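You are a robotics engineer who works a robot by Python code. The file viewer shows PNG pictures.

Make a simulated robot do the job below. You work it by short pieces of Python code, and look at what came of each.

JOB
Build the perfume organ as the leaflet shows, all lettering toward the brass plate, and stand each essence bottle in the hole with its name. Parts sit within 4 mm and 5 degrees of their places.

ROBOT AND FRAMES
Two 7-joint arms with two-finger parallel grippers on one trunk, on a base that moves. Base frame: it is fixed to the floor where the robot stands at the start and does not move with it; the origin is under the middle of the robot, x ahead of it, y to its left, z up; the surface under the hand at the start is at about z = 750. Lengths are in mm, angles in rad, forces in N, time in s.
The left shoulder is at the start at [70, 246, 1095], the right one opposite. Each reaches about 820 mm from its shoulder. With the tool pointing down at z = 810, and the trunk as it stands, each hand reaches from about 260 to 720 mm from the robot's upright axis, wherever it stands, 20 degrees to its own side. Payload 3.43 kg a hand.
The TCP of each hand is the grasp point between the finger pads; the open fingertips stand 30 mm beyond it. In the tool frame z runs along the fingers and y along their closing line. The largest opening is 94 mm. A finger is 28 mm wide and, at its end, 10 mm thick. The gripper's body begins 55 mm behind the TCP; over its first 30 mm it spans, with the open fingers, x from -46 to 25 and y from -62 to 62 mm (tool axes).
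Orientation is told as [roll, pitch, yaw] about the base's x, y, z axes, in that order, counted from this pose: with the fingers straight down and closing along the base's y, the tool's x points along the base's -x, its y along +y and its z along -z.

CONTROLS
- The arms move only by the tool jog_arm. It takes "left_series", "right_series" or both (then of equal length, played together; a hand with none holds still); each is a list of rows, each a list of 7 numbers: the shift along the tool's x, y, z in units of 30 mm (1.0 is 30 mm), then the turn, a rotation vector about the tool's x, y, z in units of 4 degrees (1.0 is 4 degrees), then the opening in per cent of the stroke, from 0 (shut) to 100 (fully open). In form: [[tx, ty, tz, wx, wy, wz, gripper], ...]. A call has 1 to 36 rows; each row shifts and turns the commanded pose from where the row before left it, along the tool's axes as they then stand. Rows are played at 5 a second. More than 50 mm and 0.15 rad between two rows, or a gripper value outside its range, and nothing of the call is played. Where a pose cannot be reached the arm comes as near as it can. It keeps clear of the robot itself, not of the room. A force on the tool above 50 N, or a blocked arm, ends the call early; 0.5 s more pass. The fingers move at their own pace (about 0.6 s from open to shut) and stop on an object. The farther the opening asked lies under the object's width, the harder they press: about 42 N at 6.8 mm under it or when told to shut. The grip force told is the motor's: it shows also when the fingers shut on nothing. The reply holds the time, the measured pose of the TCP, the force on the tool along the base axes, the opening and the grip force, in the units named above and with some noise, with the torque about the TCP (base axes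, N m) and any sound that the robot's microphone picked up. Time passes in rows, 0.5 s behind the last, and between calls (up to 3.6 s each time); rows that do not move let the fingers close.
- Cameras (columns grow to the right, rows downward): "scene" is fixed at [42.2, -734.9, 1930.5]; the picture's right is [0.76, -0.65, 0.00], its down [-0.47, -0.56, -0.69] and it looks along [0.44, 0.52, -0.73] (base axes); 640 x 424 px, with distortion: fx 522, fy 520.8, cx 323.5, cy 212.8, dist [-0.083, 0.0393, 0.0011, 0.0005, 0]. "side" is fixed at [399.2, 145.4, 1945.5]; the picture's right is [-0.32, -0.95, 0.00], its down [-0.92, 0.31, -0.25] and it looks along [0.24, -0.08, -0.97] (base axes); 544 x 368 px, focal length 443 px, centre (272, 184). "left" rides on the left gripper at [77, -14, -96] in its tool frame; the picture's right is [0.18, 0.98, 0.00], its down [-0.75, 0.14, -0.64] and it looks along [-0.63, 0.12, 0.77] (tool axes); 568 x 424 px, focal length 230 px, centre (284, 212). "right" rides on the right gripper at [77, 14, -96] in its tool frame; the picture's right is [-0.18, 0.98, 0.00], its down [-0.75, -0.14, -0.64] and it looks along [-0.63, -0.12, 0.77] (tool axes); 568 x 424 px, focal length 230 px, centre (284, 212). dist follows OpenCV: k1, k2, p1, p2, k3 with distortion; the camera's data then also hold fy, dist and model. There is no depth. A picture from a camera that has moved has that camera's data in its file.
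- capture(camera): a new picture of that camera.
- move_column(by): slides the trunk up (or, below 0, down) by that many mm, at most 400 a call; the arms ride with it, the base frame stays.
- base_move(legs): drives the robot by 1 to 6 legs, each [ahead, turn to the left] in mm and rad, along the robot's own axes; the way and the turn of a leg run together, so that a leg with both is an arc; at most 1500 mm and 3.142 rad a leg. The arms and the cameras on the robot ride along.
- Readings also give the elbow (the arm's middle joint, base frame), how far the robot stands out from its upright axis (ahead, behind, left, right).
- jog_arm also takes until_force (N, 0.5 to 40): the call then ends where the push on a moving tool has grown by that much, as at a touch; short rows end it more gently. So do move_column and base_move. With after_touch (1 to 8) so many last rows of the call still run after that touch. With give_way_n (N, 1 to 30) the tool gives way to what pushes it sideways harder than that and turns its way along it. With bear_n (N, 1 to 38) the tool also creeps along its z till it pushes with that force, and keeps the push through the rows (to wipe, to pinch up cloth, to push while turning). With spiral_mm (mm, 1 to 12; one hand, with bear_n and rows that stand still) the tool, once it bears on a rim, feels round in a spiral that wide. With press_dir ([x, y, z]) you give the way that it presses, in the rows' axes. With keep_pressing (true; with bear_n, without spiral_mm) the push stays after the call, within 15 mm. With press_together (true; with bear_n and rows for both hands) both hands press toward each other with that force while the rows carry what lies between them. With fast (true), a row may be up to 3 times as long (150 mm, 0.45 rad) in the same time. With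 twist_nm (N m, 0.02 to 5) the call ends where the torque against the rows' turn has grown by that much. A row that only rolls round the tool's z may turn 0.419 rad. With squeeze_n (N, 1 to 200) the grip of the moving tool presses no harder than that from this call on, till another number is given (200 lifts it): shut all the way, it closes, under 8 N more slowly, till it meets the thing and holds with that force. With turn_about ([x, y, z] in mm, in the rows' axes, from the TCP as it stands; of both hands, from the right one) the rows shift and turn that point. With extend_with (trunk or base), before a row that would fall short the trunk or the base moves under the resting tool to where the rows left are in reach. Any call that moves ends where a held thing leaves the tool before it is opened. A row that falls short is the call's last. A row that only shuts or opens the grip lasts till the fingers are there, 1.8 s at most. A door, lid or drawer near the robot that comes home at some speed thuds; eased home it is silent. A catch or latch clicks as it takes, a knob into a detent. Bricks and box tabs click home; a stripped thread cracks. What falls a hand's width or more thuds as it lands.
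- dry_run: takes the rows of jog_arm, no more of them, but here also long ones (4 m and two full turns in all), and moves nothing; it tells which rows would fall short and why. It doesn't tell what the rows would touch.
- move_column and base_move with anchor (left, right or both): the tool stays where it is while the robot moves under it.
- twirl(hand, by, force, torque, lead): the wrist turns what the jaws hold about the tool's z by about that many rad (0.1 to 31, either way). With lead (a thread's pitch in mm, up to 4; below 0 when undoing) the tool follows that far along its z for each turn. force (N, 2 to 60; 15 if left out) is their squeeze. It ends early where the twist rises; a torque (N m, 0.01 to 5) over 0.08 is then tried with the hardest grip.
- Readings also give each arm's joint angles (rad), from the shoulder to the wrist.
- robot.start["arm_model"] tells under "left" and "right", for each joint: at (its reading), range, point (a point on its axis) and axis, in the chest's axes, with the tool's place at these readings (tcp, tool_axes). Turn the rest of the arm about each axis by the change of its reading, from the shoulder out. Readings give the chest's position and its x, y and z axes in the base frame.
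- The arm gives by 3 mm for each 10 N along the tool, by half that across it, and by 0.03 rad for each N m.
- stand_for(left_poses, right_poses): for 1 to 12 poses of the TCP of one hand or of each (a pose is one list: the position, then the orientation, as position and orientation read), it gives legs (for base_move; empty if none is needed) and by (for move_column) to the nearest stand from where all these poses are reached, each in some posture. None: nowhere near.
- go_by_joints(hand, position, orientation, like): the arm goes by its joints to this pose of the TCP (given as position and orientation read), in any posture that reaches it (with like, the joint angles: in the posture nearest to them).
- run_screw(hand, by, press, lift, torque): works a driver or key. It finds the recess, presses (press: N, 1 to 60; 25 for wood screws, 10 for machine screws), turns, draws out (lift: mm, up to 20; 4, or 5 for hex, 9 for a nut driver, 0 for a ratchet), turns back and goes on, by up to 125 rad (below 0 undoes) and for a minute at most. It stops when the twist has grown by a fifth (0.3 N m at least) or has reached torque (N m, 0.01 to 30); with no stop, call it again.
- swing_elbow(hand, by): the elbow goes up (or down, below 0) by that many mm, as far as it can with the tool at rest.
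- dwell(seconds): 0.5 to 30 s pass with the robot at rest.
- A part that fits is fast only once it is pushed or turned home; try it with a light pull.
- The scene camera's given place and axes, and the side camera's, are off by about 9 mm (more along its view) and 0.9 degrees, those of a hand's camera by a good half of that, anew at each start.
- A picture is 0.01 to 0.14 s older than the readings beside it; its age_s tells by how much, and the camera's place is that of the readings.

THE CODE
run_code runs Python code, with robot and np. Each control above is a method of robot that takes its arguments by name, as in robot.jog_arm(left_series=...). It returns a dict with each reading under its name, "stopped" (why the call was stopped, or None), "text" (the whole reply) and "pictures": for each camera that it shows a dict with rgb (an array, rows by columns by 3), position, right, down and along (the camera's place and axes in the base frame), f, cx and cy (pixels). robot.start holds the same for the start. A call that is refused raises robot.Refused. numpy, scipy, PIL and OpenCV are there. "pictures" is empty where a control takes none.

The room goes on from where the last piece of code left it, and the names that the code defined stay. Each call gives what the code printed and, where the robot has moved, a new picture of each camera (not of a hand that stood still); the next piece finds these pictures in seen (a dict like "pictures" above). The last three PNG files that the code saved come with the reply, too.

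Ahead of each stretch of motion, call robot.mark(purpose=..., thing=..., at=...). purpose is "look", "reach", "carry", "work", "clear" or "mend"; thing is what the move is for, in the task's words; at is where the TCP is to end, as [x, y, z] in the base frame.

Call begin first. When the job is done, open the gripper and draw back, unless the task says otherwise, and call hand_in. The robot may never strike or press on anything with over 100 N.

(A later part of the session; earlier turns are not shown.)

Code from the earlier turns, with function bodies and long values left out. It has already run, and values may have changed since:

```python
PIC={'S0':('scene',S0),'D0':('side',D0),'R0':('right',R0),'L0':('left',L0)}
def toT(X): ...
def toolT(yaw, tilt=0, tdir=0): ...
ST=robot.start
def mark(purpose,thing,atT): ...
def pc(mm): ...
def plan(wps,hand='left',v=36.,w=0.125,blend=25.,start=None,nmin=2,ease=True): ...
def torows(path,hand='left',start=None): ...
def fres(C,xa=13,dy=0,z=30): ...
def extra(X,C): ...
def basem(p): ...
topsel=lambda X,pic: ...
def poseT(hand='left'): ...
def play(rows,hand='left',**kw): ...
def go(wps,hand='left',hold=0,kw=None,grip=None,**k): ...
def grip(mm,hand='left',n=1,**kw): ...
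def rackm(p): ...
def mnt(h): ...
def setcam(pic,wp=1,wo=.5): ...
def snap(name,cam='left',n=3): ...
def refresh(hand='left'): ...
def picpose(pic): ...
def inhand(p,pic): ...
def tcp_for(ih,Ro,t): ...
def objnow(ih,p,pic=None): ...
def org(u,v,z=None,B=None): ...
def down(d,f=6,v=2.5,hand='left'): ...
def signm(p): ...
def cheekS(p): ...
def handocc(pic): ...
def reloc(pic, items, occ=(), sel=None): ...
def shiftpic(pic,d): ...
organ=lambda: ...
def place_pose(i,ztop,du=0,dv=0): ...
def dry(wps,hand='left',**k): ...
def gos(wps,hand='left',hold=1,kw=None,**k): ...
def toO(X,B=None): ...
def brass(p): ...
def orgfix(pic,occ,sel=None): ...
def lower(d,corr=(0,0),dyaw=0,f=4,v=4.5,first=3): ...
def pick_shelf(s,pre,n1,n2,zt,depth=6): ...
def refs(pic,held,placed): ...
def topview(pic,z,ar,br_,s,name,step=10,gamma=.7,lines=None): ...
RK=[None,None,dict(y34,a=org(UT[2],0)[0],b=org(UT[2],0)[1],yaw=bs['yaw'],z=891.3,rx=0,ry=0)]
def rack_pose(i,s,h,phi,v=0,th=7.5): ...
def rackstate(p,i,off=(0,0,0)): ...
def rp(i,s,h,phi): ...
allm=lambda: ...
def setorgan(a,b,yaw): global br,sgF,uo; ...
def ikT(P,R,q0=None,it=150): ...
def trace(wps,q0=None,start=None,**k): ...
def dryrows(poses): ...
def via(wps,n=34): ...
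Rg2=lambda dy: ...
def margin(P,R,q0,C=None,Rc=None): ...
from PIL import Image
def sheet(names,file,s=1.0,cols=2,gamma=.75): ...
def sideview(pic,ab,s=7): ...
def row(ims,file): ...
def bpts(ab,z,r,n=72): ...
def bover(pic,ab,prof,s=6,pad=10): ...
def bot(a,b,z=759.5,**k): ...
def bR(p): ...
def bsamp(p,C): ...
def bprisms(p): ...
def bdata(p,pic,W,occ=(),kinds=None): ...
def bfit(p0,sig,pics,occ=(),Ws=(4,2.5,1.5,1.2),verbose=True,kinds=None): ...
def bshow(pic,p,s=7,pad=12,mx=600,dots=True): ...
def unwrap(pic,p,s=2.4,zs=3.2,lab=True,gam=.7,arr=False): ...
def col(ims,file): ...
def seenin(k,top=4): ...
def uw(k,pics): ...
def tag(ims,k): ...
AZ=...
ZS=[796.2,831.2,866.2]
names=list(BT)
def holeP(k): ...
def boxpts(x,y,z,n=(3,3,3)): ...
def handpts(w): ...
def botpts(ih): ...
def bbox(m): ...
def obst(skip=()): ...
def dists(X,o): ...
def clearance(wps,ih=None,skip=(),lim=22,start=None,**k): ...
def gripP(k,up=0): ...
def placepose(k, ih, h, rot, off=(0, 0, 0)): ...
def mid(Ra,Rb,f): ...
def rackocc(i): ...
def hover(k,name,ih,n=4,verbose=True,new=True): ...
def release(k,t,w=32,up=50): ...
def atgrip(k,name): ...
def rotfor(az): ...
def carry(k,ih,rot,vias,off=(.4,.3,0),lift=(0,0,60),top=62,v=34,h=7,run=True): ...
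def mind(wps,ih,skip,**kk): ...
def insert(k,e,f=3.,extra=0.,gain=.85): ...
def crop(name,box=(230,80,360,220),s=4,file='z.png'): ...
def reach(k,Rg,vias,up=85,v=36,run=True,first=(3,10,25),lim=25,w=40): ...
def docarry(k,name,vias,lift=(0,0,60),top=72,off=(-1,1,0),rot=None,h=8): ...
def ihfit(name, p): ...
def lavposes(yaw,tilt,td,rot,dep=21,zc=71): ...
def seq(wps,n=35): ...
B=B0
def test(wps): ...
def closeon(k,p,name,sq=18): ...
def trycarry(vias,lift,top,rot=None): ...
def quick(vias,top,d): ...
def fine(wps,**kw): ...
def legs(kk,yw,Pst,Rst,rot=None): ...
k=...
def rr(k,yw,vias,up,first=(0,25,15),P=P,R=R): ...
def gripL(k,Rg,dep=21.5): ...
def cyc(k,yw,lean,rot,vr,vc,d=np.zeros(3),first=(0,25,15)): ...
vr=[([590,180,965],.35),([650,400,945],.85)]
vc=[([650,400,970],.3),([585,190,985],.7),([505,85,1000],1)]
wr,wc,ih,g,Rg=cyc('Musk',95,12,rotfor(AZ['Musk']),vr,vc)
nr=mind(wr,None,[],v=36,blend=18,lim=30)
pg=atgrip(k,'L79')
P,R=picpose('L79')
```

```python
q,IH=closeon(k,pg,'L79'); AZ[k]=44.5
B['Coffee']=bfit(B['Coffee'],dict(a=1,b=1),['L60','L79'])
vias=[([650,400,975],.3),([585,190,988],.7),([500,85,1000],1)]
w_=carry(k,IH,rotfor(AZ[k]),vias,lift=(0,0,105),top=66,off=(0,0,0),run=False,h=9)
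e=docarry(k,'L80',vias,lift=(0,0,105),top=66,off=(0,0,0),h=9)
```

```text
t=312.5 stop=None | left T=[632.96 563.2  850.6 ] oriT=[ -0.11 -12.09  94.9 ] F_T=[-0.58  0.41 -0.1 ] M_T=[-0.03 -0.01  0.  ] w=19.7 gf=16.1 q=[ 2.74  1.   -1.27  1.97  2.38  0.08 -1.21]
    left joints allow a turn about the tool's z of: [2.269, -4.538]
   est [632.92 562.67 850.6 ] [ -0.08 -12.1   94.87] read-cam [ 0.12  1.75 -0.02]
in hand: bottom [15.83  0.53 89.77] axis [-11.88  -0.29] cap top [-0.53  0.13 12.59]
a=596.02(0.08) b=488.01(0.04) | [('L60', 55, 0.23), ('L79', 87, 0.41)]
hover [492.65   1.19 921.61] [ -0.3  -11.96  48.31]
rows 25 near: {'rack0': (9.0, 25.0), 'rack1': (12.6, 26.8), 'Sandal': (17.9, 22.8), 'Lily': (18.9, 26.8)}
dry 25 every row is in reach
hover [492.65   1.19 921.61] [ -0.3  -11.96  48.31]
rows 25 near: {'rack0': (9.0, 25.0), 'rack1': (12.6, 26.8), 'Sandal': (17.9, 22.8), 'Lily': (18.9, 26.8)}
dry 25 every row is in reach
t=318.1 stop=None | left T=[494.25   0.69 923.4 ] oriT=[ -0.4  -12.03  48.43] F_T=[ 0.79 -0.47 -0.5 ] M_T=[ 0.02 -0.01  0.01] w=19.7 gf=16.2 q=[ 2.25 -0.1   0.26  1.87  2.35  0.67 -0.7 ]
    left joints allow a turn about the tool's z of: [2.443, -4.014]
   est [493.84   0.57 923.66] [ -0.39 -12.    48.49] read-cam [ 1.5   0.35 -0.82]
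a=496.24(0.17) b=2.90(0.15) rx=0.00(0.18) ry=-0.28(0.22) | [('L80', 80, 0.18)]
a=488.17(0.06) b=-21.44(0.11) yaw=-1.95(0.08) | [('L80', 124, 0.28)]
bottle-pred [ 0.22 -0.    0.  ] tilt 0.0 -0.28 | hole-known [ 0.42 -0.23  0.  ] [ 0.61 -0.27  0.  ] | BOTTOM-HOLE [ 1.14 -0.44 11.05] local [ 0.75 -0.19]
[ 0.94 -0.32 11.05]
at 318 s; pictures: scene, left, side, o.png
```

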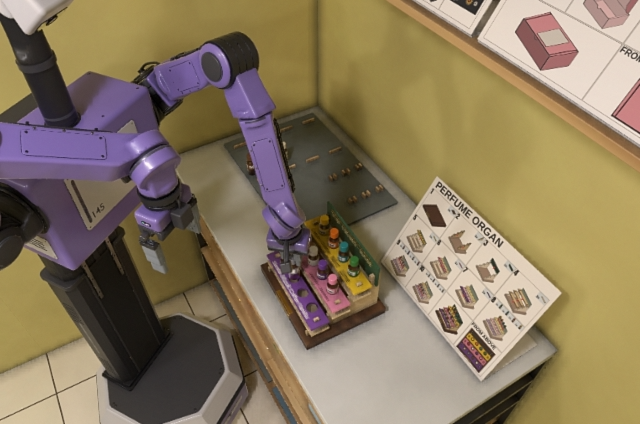

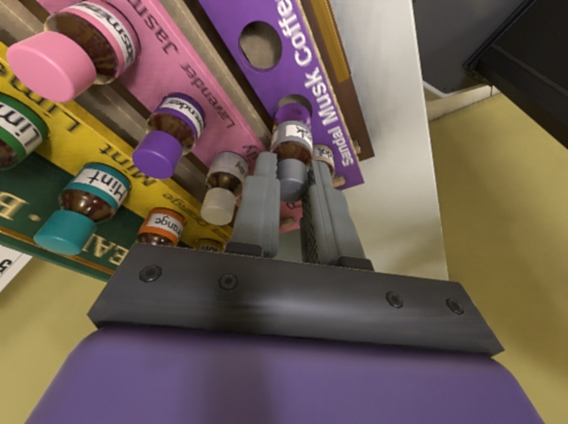

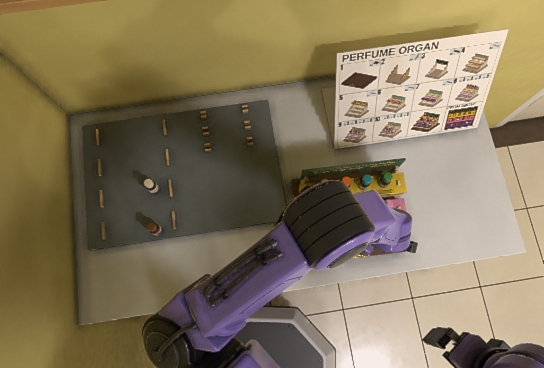

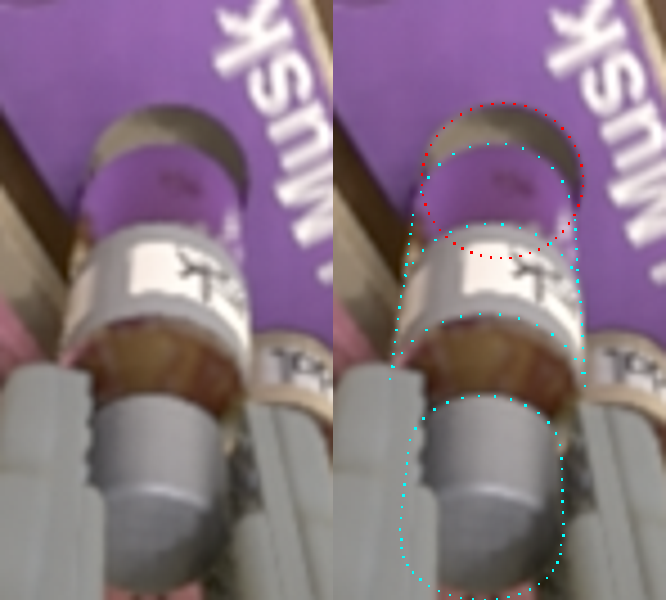

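```python
t=insert(k,e,gain=.9)
crop('L81',box=(230,60,360,220))
if abs(t[2]-ZS[0])<2.5:
    release(k,t,w=29,up=50)
    k='Coffee'; rot=rotfor(AZ[k])-180; print(rot)
    vr=[([580,170,965],.35),([630,350,935],.85)]; vc=[([630,370,955],.25),([585,190,985],.6),([497,70,1000],.95)]
    for yw,lean in((115,12),(100,12),(100,0)):
        out=[]
        for d in((0,0,0),(0,0,20),(20,0,0),(-20,0,0)):
            wr,wc,ih,g,Rg=cyc(k,yw,lean,rot,vr,vc,np.array(d,float),first=(-3,20,20)); wc[0]=(g+[5,-5,60]+d,Rg,40); out.append(fine(wr,v=36)[:65]+' | '+fine(wr+wc)[:65])
        print(yw,lean,*out,sep='\n    ')
```

```text
t=320.1 stop=None | left T=[492.72   0.73 887.9 ] oriT=[ -0.34 -12.03  48.55] F_T=[-0.49 -0.08  0.1 ] M_T=[ 0.03 -0.   -0.03] w=19.7 gf=16.0 q=[ 2.15 -0.13  0.23  1.81  2.33  0.61 -0.64]
    left joints allow a turn about the tool's z of: [2.443, -4.014]
   est [492.81   0.32 888.15] [ -0.35 -12.04  48.56] read-cam [-0.3   1.35 -0.83]
foot above shelf 0.84 moved [ -1.02  -0.25 -35.51] asked [-0.85  0.28]
t=321.7 stop=None | left T=[492.29   0.86 938.  ] oriT=[ -0.63 -11.75  48.49] F_T=[-0.58  0.41  0.4 ] M_T=[0.01 0.   0.01] w=31.8 gf=0.0 q=[ 2.29 -0.09  0.27  1.89  2.35  0.69 -0.71]
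    left joints allow a turn about the tool's z of: [2.443, -1.222]
   est [492.44   0.85 937.93] [ -0.58 -11.79  48.47] read-cam [-0.5  -0.05  0.15]
-120.1
115
    12
    ok | ok
    ok | ok
    ok | ok
    ok | ok
100
    12
    ok | ok
    ok | ok
    ok | ok
    ok | ok
100
    0
    ok | ok
    ok | ok
    ok | ok
    ok | ok
at 322 s; pictures: scene, left, side, z.png
```

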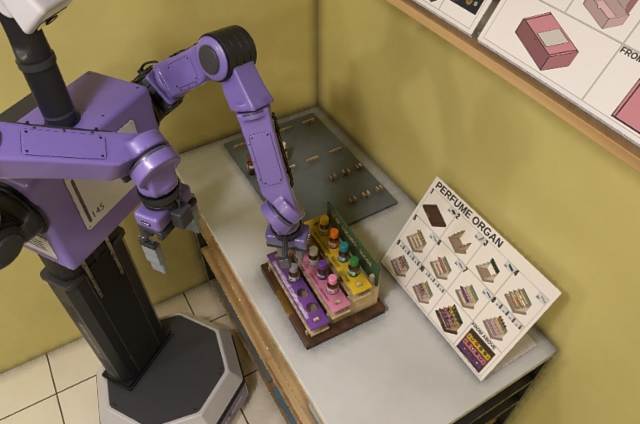

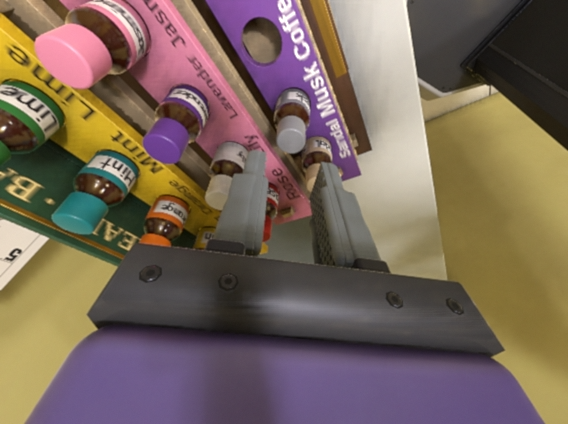

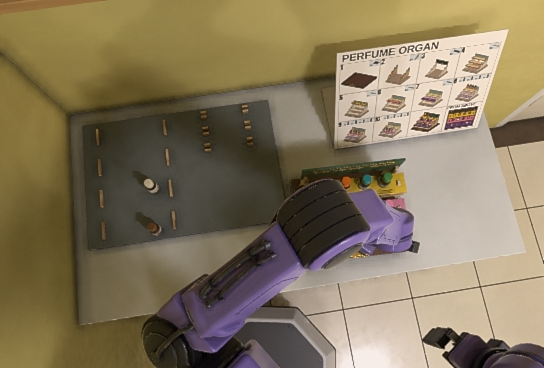

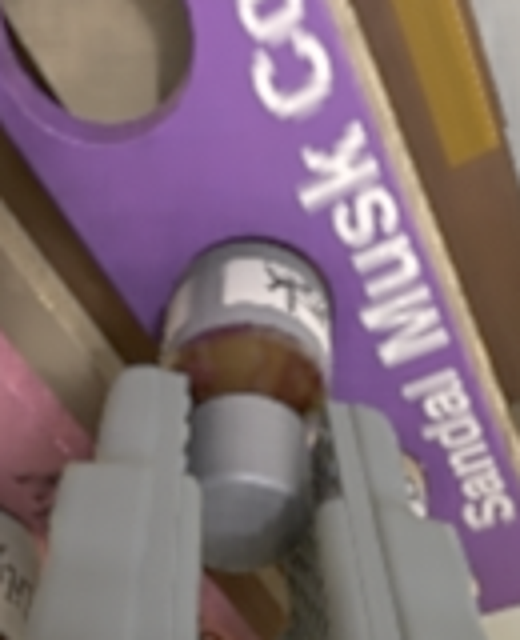

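```python
wr,wc,ih,g,Rg=cyc(k,112,12,rot,vr,vc,first=(-5,20,25))
nr=mind(wr,None,[],v=36,blend=18,lim=30); print(nr); assert all(x[0]>5 for x in nr.values())
mark('reach','Coffee bottle',g); gos(wr,v=36,blend=18,hold=1); print('elbow',toT(np.array(ST['left_elbow'])))
pg=atgrip(k,'L82')
P,R=picpose('L82'); print('cap middle in tool',R.T@(np.array([pg['a'],pg['b'],759.5+71])-P))
```

```text
{'Coffee': (8.4, 19.0), 'Lily': (16.4, 0.0), 'Rose': (21.1, 4.2)}
dry 19 every row is in reach
t=326.0 stop=None | left T=[598.59 485.9  852.3 ] oriT=[ -0.11 -12.09 111.97] F_T=[-0.05 -0.31  0.2 ] M_T=[ 0.02 -0.04  0.02] w=39.7 gf=0.1 q=[ 2.43  0.84 -0.95  2.14  2.33  0.01 -0.57]
    left joints allow a turn about the tool's z of: [2.967, -4.014]
   est [598.52 485.56 852.36] [ -0.14 -12.17 112.06] read-cam [ 0.37  1.08 -0.32]
elbow [ 607.63  379.   1369.8 ]
a=595.97(0.10) b=488.77(0.13) | [('L82', 116, 0.26)]
cap top in tool [-0.89  1.19 14.47] tool tilt [-4.41 11.25]
cap middle in tool [ 0.77  1.21 22.19]
at 326 s; pictures: scene, left, side, o.png
```

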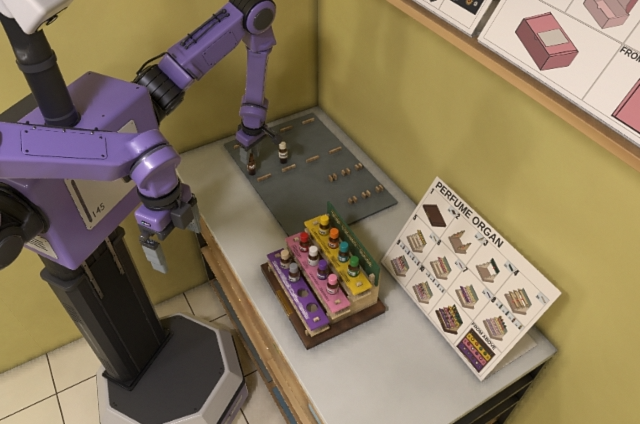

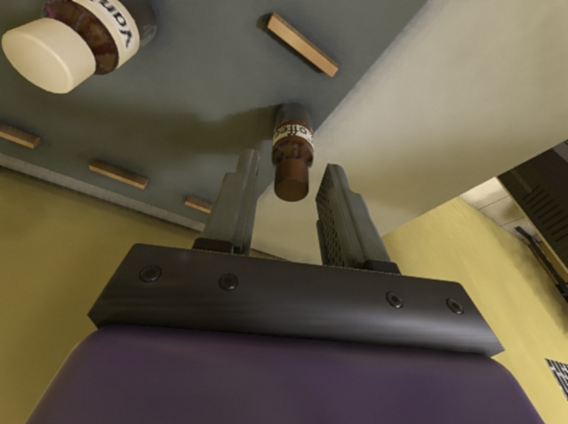

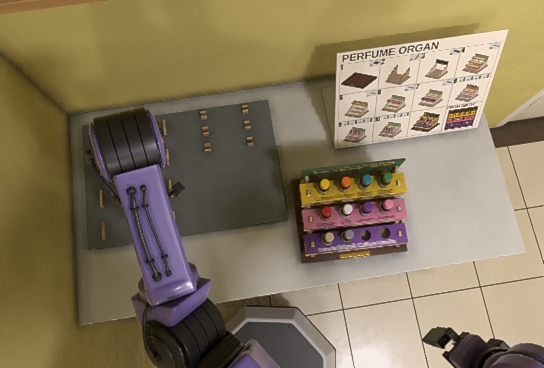

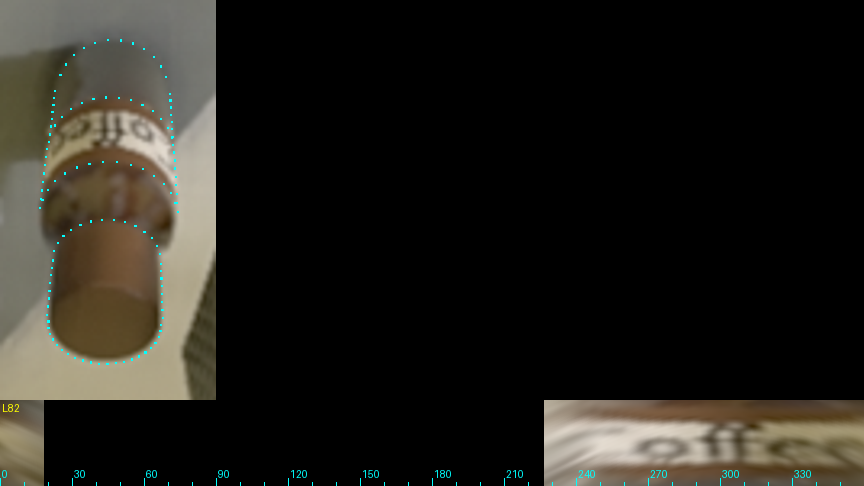

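```python
q,IH=closeon(k,pg,'L82')
vias=[([630,370,955],.25),([585,190,988],.6),([492,70,1000],.95)]
w_=carry(k,IH,rot,vias,lift=(3,-2,55),top=68,off=(0,0,0),run=False,h=9)
e=docarry(k,'L83',vias,lift=(3,-2,55),top=68,off=(0,0,0),h=9,rot=rot)
```

```text
t=327.5 stop=None | left T=[597.05 484.83 853.6 ] oriT=[ -0.11 -12.09 111.97] F_T=[ 0.73 -0.69  0.8 ] M_T=[-0.03 -0.02  0.  ] w=19.8 gf=14.6 q=[ 2.43  0.84 -0.95  2.15  2.33  0.01 -0.57]
    left joints allow a turn about the tool's z of: [2.967, -4.014]
   est [597.58 484.26 853.17] [ -0.11 -12.15 112.  ] read-cam [-1.68  1.84  1.32]
in hand: bottom [15.19  0.79 92.55] axis [-11.94  -0.42] cap top [-1.25  0.22 15.38]
hover [488.46 -45.88 924.18] [ -0.43 -12.03  -8.03]
rows 25 near: {'rack0': (9.0, 25.0), 'rack1': (12.1, 26.8), 'Musk': (18.0, 22.8)}
dry 25 every row is in reach
hover [488.46 -45.88 924.18] [ -0.43 -12.03  -8.03]
rows 25 near: {'rack0': (9.0, 25.0), 'rack1': (12.1, 26.8), 'Musk': (18.0, 22.8)}
dry 25 every row is in reach
t=333.3 stop=None | left T=[487.39 -45.84 924.5 ] oriT=[ -0.52 -11.92  -8.  ] F_T=[ 0.54  0.4  -0.3 ] M_T=[0.01 0.01 0.01] w=19.6 gf=16.0 q=[ 2.23 -0.07  0.33  1.85  2.03  0.56 -1.31]
    left joints allow a turn about the tool's z of: [1.745, -1.745]
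   est [487.39 -46.14 924.48] [ -0.6  -11.97  -8.  ] read-cam [-0.05  1.17 -0.01]
a=491.70(0.20) b=-46.77(0.15) rx=-0.05(0.24) ry=0.27(0.21) | [('L83', 78, 0.22)]
a=489.17(0.08) b=-22.29(0.15) yaw=-3.18(0.08) | [('L83', 116, 0.3)]
bottle-pred [0.04 0.15 0.  ] tilt -0.05 0.27 | hole-known [ 0.99 -1.19  0.  ] [-0.12 -0.64  0.  ] | BOTTOM-HOLE [-2.16  0.82  9.3 ] local [-1.06 -0.05]
[-1.61  0.38  9.3 ]
at 333 s; pictures: scene, left, side, o.png
```

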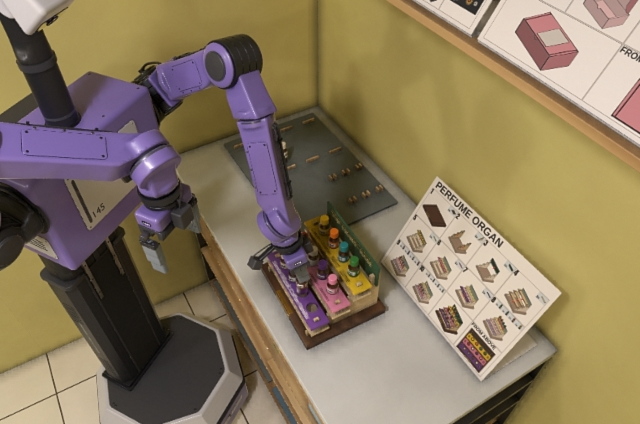

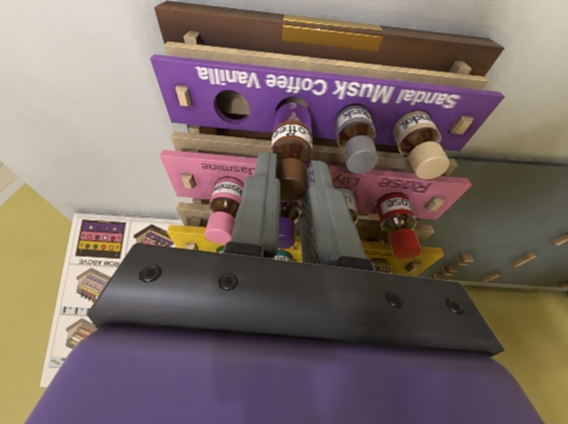

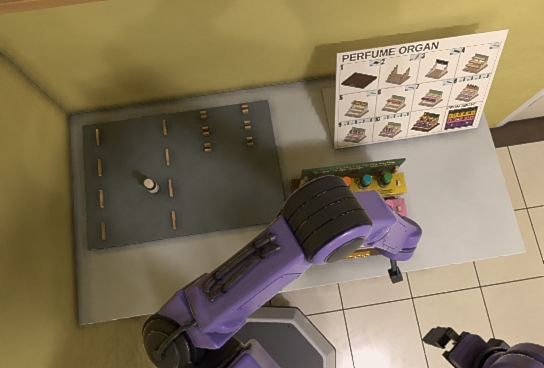

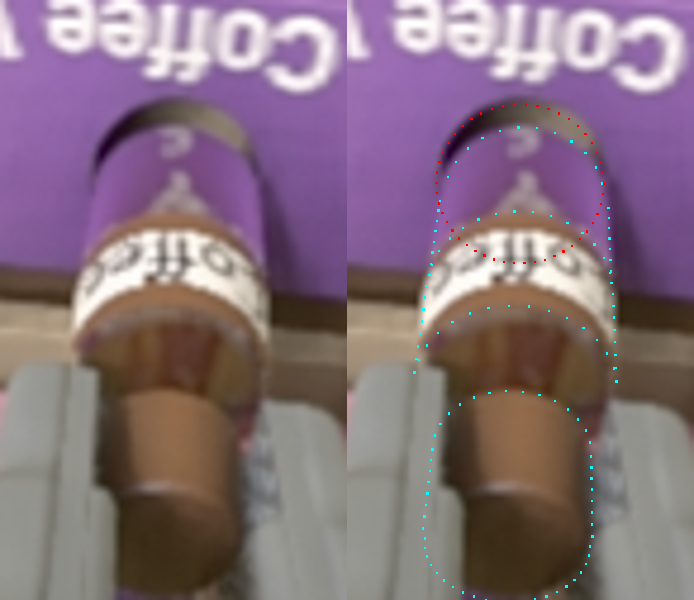

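```python
t=insert(k,np.array([-1.15,.1,e[2]]),gain=.95)
crop('L84',box=(230,60,360,220))
if abs(t[2]-ZS[0])<2.5:
    release(k,t,w=30,up=50)
    k='Vanilla'; rot=rotfor(AZ[k]); print(rot)
    vr=[([560,140,965],.3),([670,340,945],.85)]; vc=[([670,360,950],.25),([585,180,988],.6),([492,50,1000],.95)]
    for yw,lean in((85,12),(70,12),(80,0)):
        out=[]
        for d in((0,0,0),(0,0,20),(20,0,0),(-20,0,0)):
            wr,wc,ih,g,Rg=cyc(k,yw,lean,rot,vr,vc,np.array(d,float),first=(-3,25,25)); wc[0]=(g+[0,-3,55]+d,Rg,40); out.append(fine(wr,v=36)[:65]+' | '+fine(wr+wc)[:65])
        print(yw,lean,*out,sep='\n    ')
```

```text
t=335.8 stop=stopped in row 8 (left hand): the force on the tool changed by as much as was asked; the commanded pose now lies on the row's line, as far along as the tool got | left T=[489.22 -46.44 890.1 ] oriT=[ -0.52 -12.03  -8.  ] F_T=[0.69 0.12 0.6 ] M_T=[0.   0.   0.01] w=19.6 gf=16.3 q=[ 2.13 -0.12  0.29  1.79  2.    0.5  -1.24]
    left joints allow a turn about the tool's z of: [1.745, -1.745] / stopped in row 8 (left hand): the force on the tool changed by as much as was asked; the commanded pose now lies on the row's line, as far along as the tool got
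   est [488.98 -46.3  889.99] [ -0.52 -12.06  -7.99] read-cam [ 0.76 -0.48  0.34]
foot above shelf 0.1 moved [  1.59  -0.15 -34.5 ] asked [ 1.09 -0.1 ]
t=337.6 stop=None | left T=[489.61 -45.76 938.7 ] oriT=[ -0.52 -12.03  -7.89] F_T=[-0.41  0.03 -0.7 ] M_T=[-0.01  0.01  0.06] w=32.7 gf=0.0 q=[ 2.26 -0.03  0.36  1.86  2.    0.61 -1.33]
    left joints allow a turn about the tool's z of: [1.745, -1.92]
   est [489.26 -45.96 939.01] [ -0.54 -12.02  -7.89] read-cam [ 1.18  0.73 -1.01]
-81.1
85
    12
    ok | ok
    ok | ok
    ok | ok
    ok | ok
70
    12
    ok | ok
    ok | ok
    ok | ok
    ok | ok
80
    0
    ok | ok
    ok | ok
    ok | ok
    ok | ok
at 338 s; pictures: scene, left, side, z.png
```

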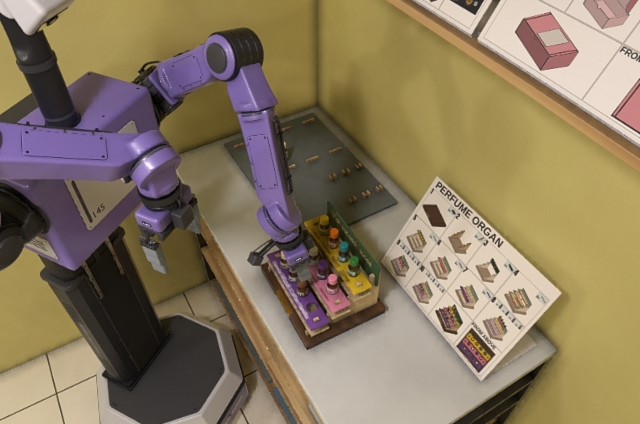

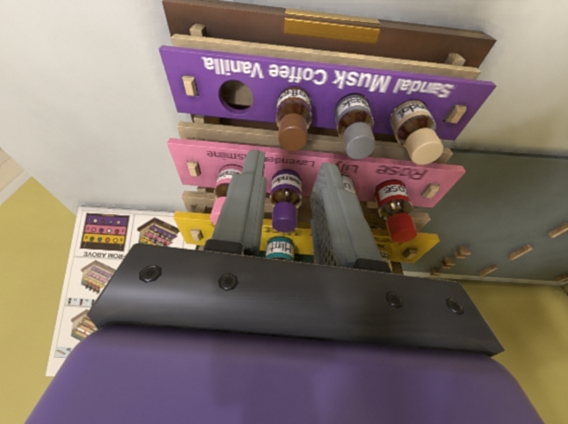

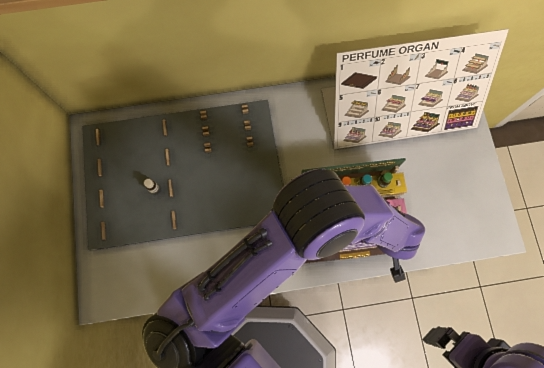

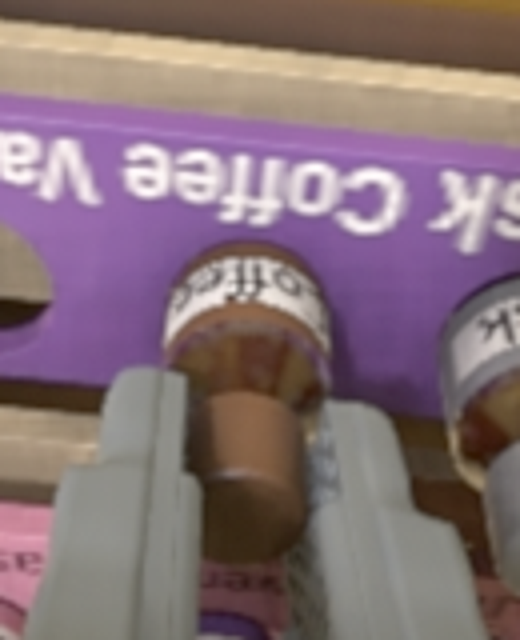

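```python
vr=[([545,130,978],.3),([670,340,945],.85)]
wr,wc,ih,g,Rg=cyc(k,78,12,rot,vr,vc,first=(-3,25,30))
nr=mind(wr,None,[],v=36,blend=18,lim=30); print(nr); assert all(x[0]>5 for x in nr.values())
mark('reach','Vanilla bottle',g); gos(wr,v=36,blend=18,hold=1); print('elbow',toT(np.array(ST['left_elbow'])))
pg=atgrip(k,'L85')
P,R=picpose('L85'); print('cap middle in tool',R.T@(np.array([pg['a'],pg['b'],759.5+71])-P))
```

```text
{'Vanilla': (8.4, 21.0)}
dry 21 every row is in reach
t=342.3 stop=None | left T=[711.56 482.59 851.3 ] oriT=[  0.23 -12.09  77.94] F_T=[-0.1  -0.02 -0.3 ] M_T=[ 0.01 -0.02  0.  ] w=39.4 gf=0.0 q=[ 2.55  0.96 -0.91  1.85  2.16  0.25 -1.18]
    left joints allow a turn about the tool's z of: [2.094, -4.712]
   est [711.06 482.26 851.19] [  0.18 -12.09  77.97] read-cam [1.63 1.1  0.37]
elbow [ 605.51  411.   1361.1 ]
a=711.21(0.06) b=486.23(0.08) | [('L85', 118, 0.21)]
cap top in tool [-1.14  0.64 13.33] tool tilt [ 2.33 11.78]
cap middle in tool [ 0.51  0.61 21.05]
at 342 s; pictures: scene, left, side, o.png
```

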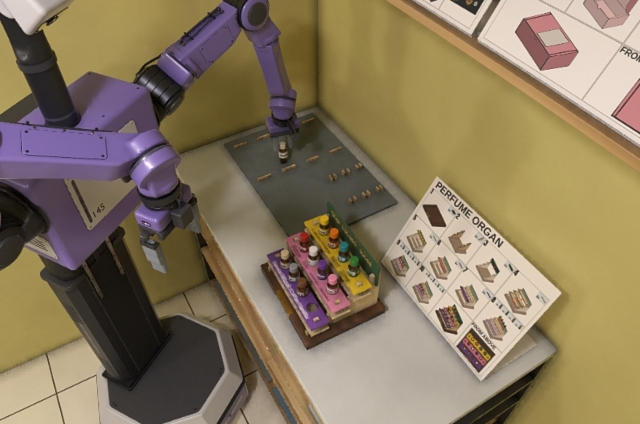

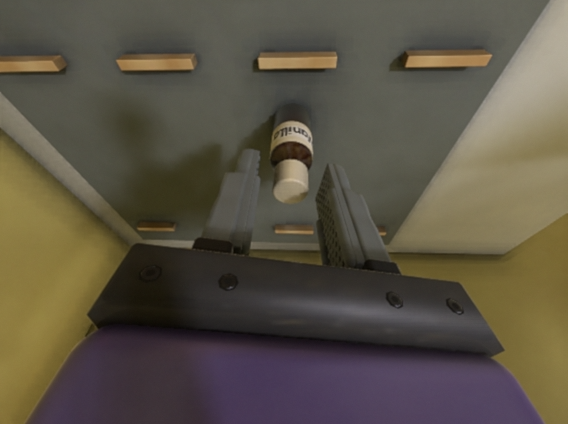

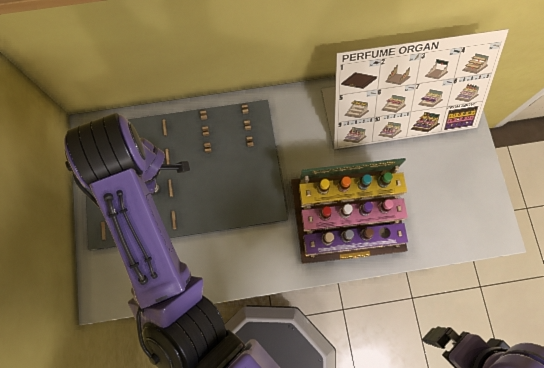

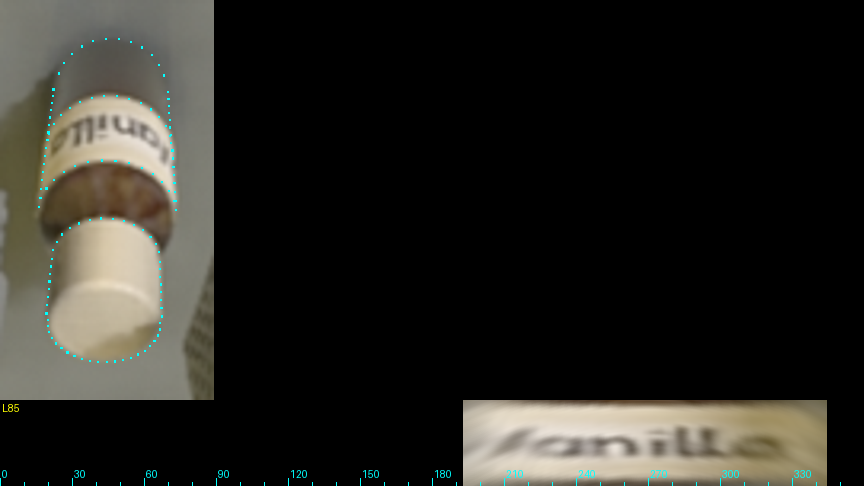

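```python
q,IH=closeon(k,pg,'L85')
vias=[([675,360,950],.25),([585,180,990],.6),([490,50,1002],.95)]
w_=carry(k,IH,rot,vias,lift=(0,0,55),top=70,off=(0,0,0),run=False,h=9)
e=docarry(k,'L86',vias,lift=(0,0,55),top=70,off=(0,0,0),h=9,rot=rot)
```

```text
t=343.7 stop=None | left T=[712.05 482.67 851.5 ] oriT=[  0.23 -11.97  77.94] F_T=[ 0.3  -0.56 -0.1 ] M_T=[0.01 0.   0.01] w=19.8 gf=16.5 q=[ 2.56  0.96 -0.91  1.85  2.16  0.25 -1.18]
    left joints allow a turn about the tool's z of: [2.094, -4.712]
   est [711.91 481.95 851.56] [  0.12 -12.01  78.03] read-cam [ 0.44  2.4  -0.22]
in hand: bottom [14.83  1.04 90.97] axis [-12.04  -0.57] cap top [-1.76  0.26 13.83]
hover [486.43 -96.25 922.56] [ -0.58 -12.13  -2.93]
rows 25 near: {'rack0': (9.0, 25.0), 'rack1': (12.3, 26.8), 'ten0-1': (18.4, 25.0), 'Coffee': (19.5, 22.8)}
dry 25 every row is in reach
hover [486.43 -96.25 922.56] [ -0.58 -12.13  -2.93]
rows 25 near: {'rack0': (9.0, 25.0), 'rack1': (12.3, 26.8), 'ten0-1': (18.4, 25.0), 'Coffee': (19.5, 22.8)}
dry 25 every row is in reach
t=349.2 stop=None | left T=[484.95 -95.66 922.3 ] oriT=[ -0.46 -11.92  -3.08] F_T=[ 0.69  0.73 -0.5 ] M_T=[ 0.   -0.02  0.01] w=19.8 gf=15.7 q=[ 2.13 -0.13  0.36  1.61  2.15  0.7  -1.42]
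    left joints allow a turn about the tool's z of: [1.571, -1.571]
   est [484.83 -96.02 921.97] [ -0.46 -11.91  -3.02] read-cam [0.43 1.09 1.12]
a=488.94(0.18) b=-95.90(0.15) rx=0.09(0.22) ry=0.48(0.21) | [('L86', 83, 0.19)]
a=489.64(0.13) b=-20.68(0.10) yaw=-2.47(0.09) | [('L86', 117, 0.27)]
bottle-pred [-0.16  0.03  0.  ] tilt 0.09 0.48 | hole-known [1.44 0.49 0.  ] [0.81 0.57 0.  ] | BOTTOM-HOLE [-3.54 -0.03  8.4 ] local [-2.7  -0.32]
[-3.12 -0.18  8.4 ]
at 349 s; pictures: scene, left, side, o.png
```

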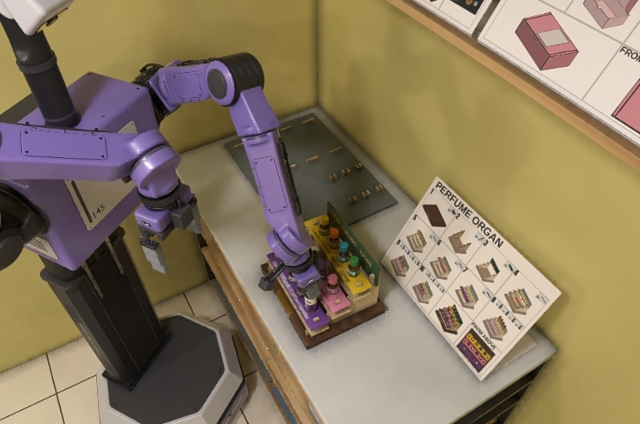

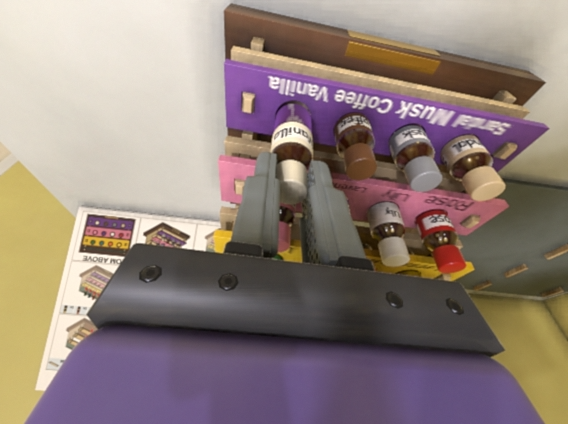

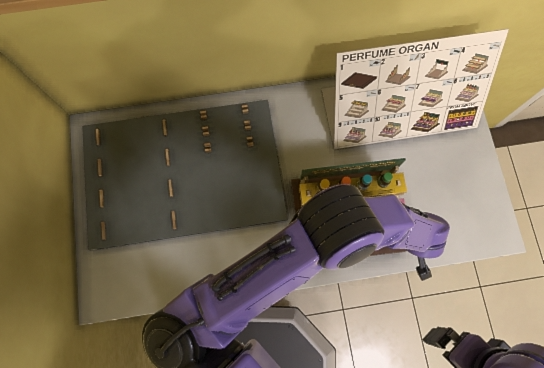

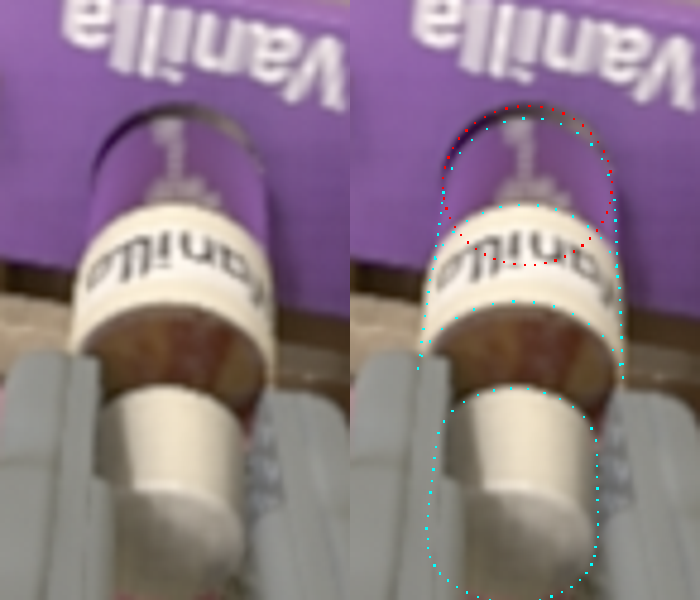

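```python
t=insert(k,np.array([-2.8,-.25,e[2]]),gain=.92)
crop('L87',box=(230,60,360,220))
P,R=poseT()
for end,yw in(([470,-60,1090],-5),([450,-100,1080],-5),([560,170,1060],10),([690,300,1020],40)):
    wps=[(P+[0,0,50],R,36),(P+[-8,5,110],R,60),(end,toolT(yw,6,yw),94)]
    print(end,fine(wps))
```

```text
t=351.3 stop=None | left T=[488.72 -95.73 888.2 ] oriT=[ -0.46 -11.92  -3.08] F_T=[-0.41 -0.58 -0.6 ] M_T=[-0.   -0.04 -0.01] w=19.8 gf=16.0 q=[ 2.04 -0.15  0.33  1.56  2.12  0.66 -1.38]
    left joints allow a turn about the tool's z of: [1.745, -1.571]
   est [488.5  -95.98 888.1 ] [ -0.47 -11.96  -3.06] read-cam [0.67 0.82 0.27]
foot above shelf -0.17 moved [  3.67   0.04 -33.87] asked [2.58 0.23]
[470, -60, 1090] ok
[450, -100, 1080] ok
[560, 170, 1060] X[ 560.  170. 1060.]w 14 (row 14: joint 1, 5 at its end (1 is at the shoulder); short by 5
[690, 300, 1020] ok
at 351 s; pictures: scene, left, side, z.png
```

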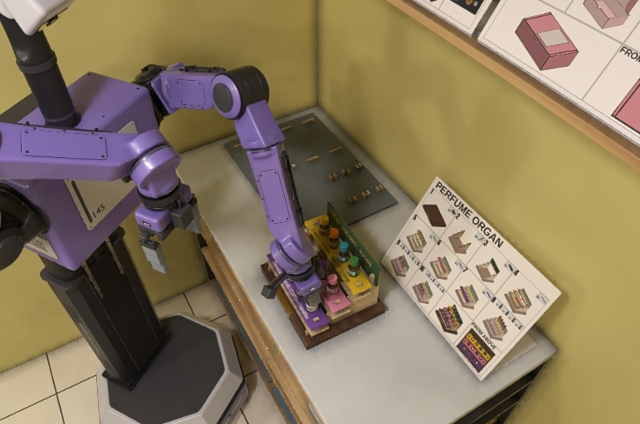

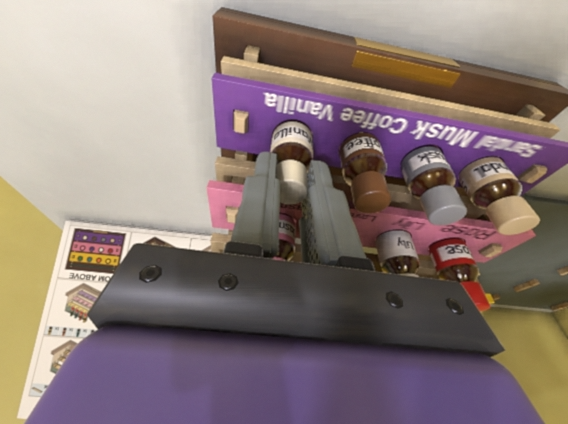

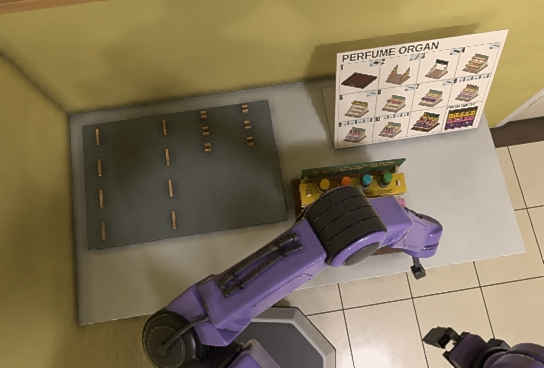

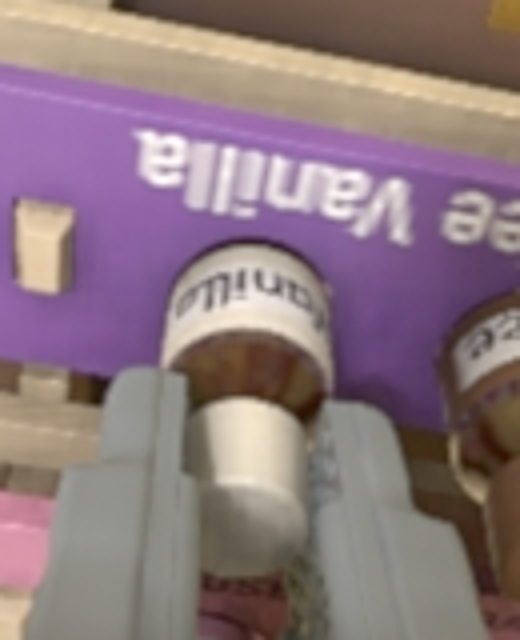

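```python
B[k]=bot(*holeP(k)[:2],ZS[0]); P,R=poseT()
end=np.array([470,-50,1090.]); wps=[(P+[0,0,50],R,34),(P+[-6,8,110],R,60),(end,toolT(-4,4,-4),94)]
rows=[[0,0,0,0,0,0,pc(30)]]+torows(plan(wps,v=30,blend=12))
gs=np.interp(np.cumsum([np.linalg.norm(r[:3])*30 for r in rows]),[0,45,110,200],[30,33,60,94])
for r,g_ in zip(rows,gs): r[6]=pc(g_)
tx=robot.dry_run(left_series=rows)['text']; print(tx); assert 'every row' in tx
mark('clear','Vanilla bottle',end); play(rows,squeeze_n=200)
snap('L88',n=8); snap('S18','scene',8); snap('D9','side',8)
for kk in names:
    occ=[m for k2,p in B.items() if k2!=kk for m in bprisms(p)]+[rackm(r_) for r_ in RK.values()] if isinstance(RK,dict) else [m for k2,p in B.items() if k2!=kk for m in bprisms(p)]+[rackm(r_) for r_ in RK]
    p=bfit(B[kk],dict(a=1.5,b=1.5,z=3),['L88','S18'],occ=occ,kinds=['top','cs','cb','l1','ls'],verbose=False)
    print(kk,np.round([p['a']-B[kk]['a'],p['b']-B[kk]['b'],p['z']-B[kk]['z']],1))
Image.fromarray((255*(np.asarray(PIC['L88'][1]['rgb'])/255.)**.8).astype(np.uint8)).crop((150,20,450,260)).rotate(180).resize((1350,1080),Image.BICUBIC).save('z.png')
Image.fromarray(np.asarray(PIC['S18'][1]['rgb']).astype(np.uint8)).crop((255,195,395,355)).resize((980,1120),Image.BICUBIC).save('z2.png')
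```

```text
every row is in reach
t=354.1 stop=None | left T=[ 468.27  -49.71 1089.7 ] oriT=[ 0.06 -4.35 -3.88] F_T=[-0.08 -0.12 -0.6 ] M_T=[ 0.01 -0.03  0.01] w=93.5 gf=0.0 q=[ 2.57  0.17  0.51  1.89  2.23  1.03 -1.73]
    left joints allow a turn about the tool's z of: [1.396, -5.061]
   est [ 468.41  -49.53 1089.71] [ 0.01 -4.37 -3.92] read-cam [-0.51 -0.47 -0.03]
Lemon [0.9 1.3 0. ]
Orange [ 1.3  0.6 -0.4]
Mint [ 0.7  0.8 -0.6]
Lime [ 0.5  1.  -0.8]
Rose [ 0.5  1.  -1.2]
Lily [ 0.2  0.3 -0.9]
Lavender [-0.   0.6 -0.2]
Jasmine [ 0.5  0.6 -1. ]
Sandal [ 0.4 -0.7 -0. ]
Musk [ 1.  -0.2 -0.2]
Coffee [-0.4  0.1 -0.3]
Vanilla [ 0.8 -0.1  0.1]
at 354 s; pictures: scene, left, side, z.png, z2.png
```

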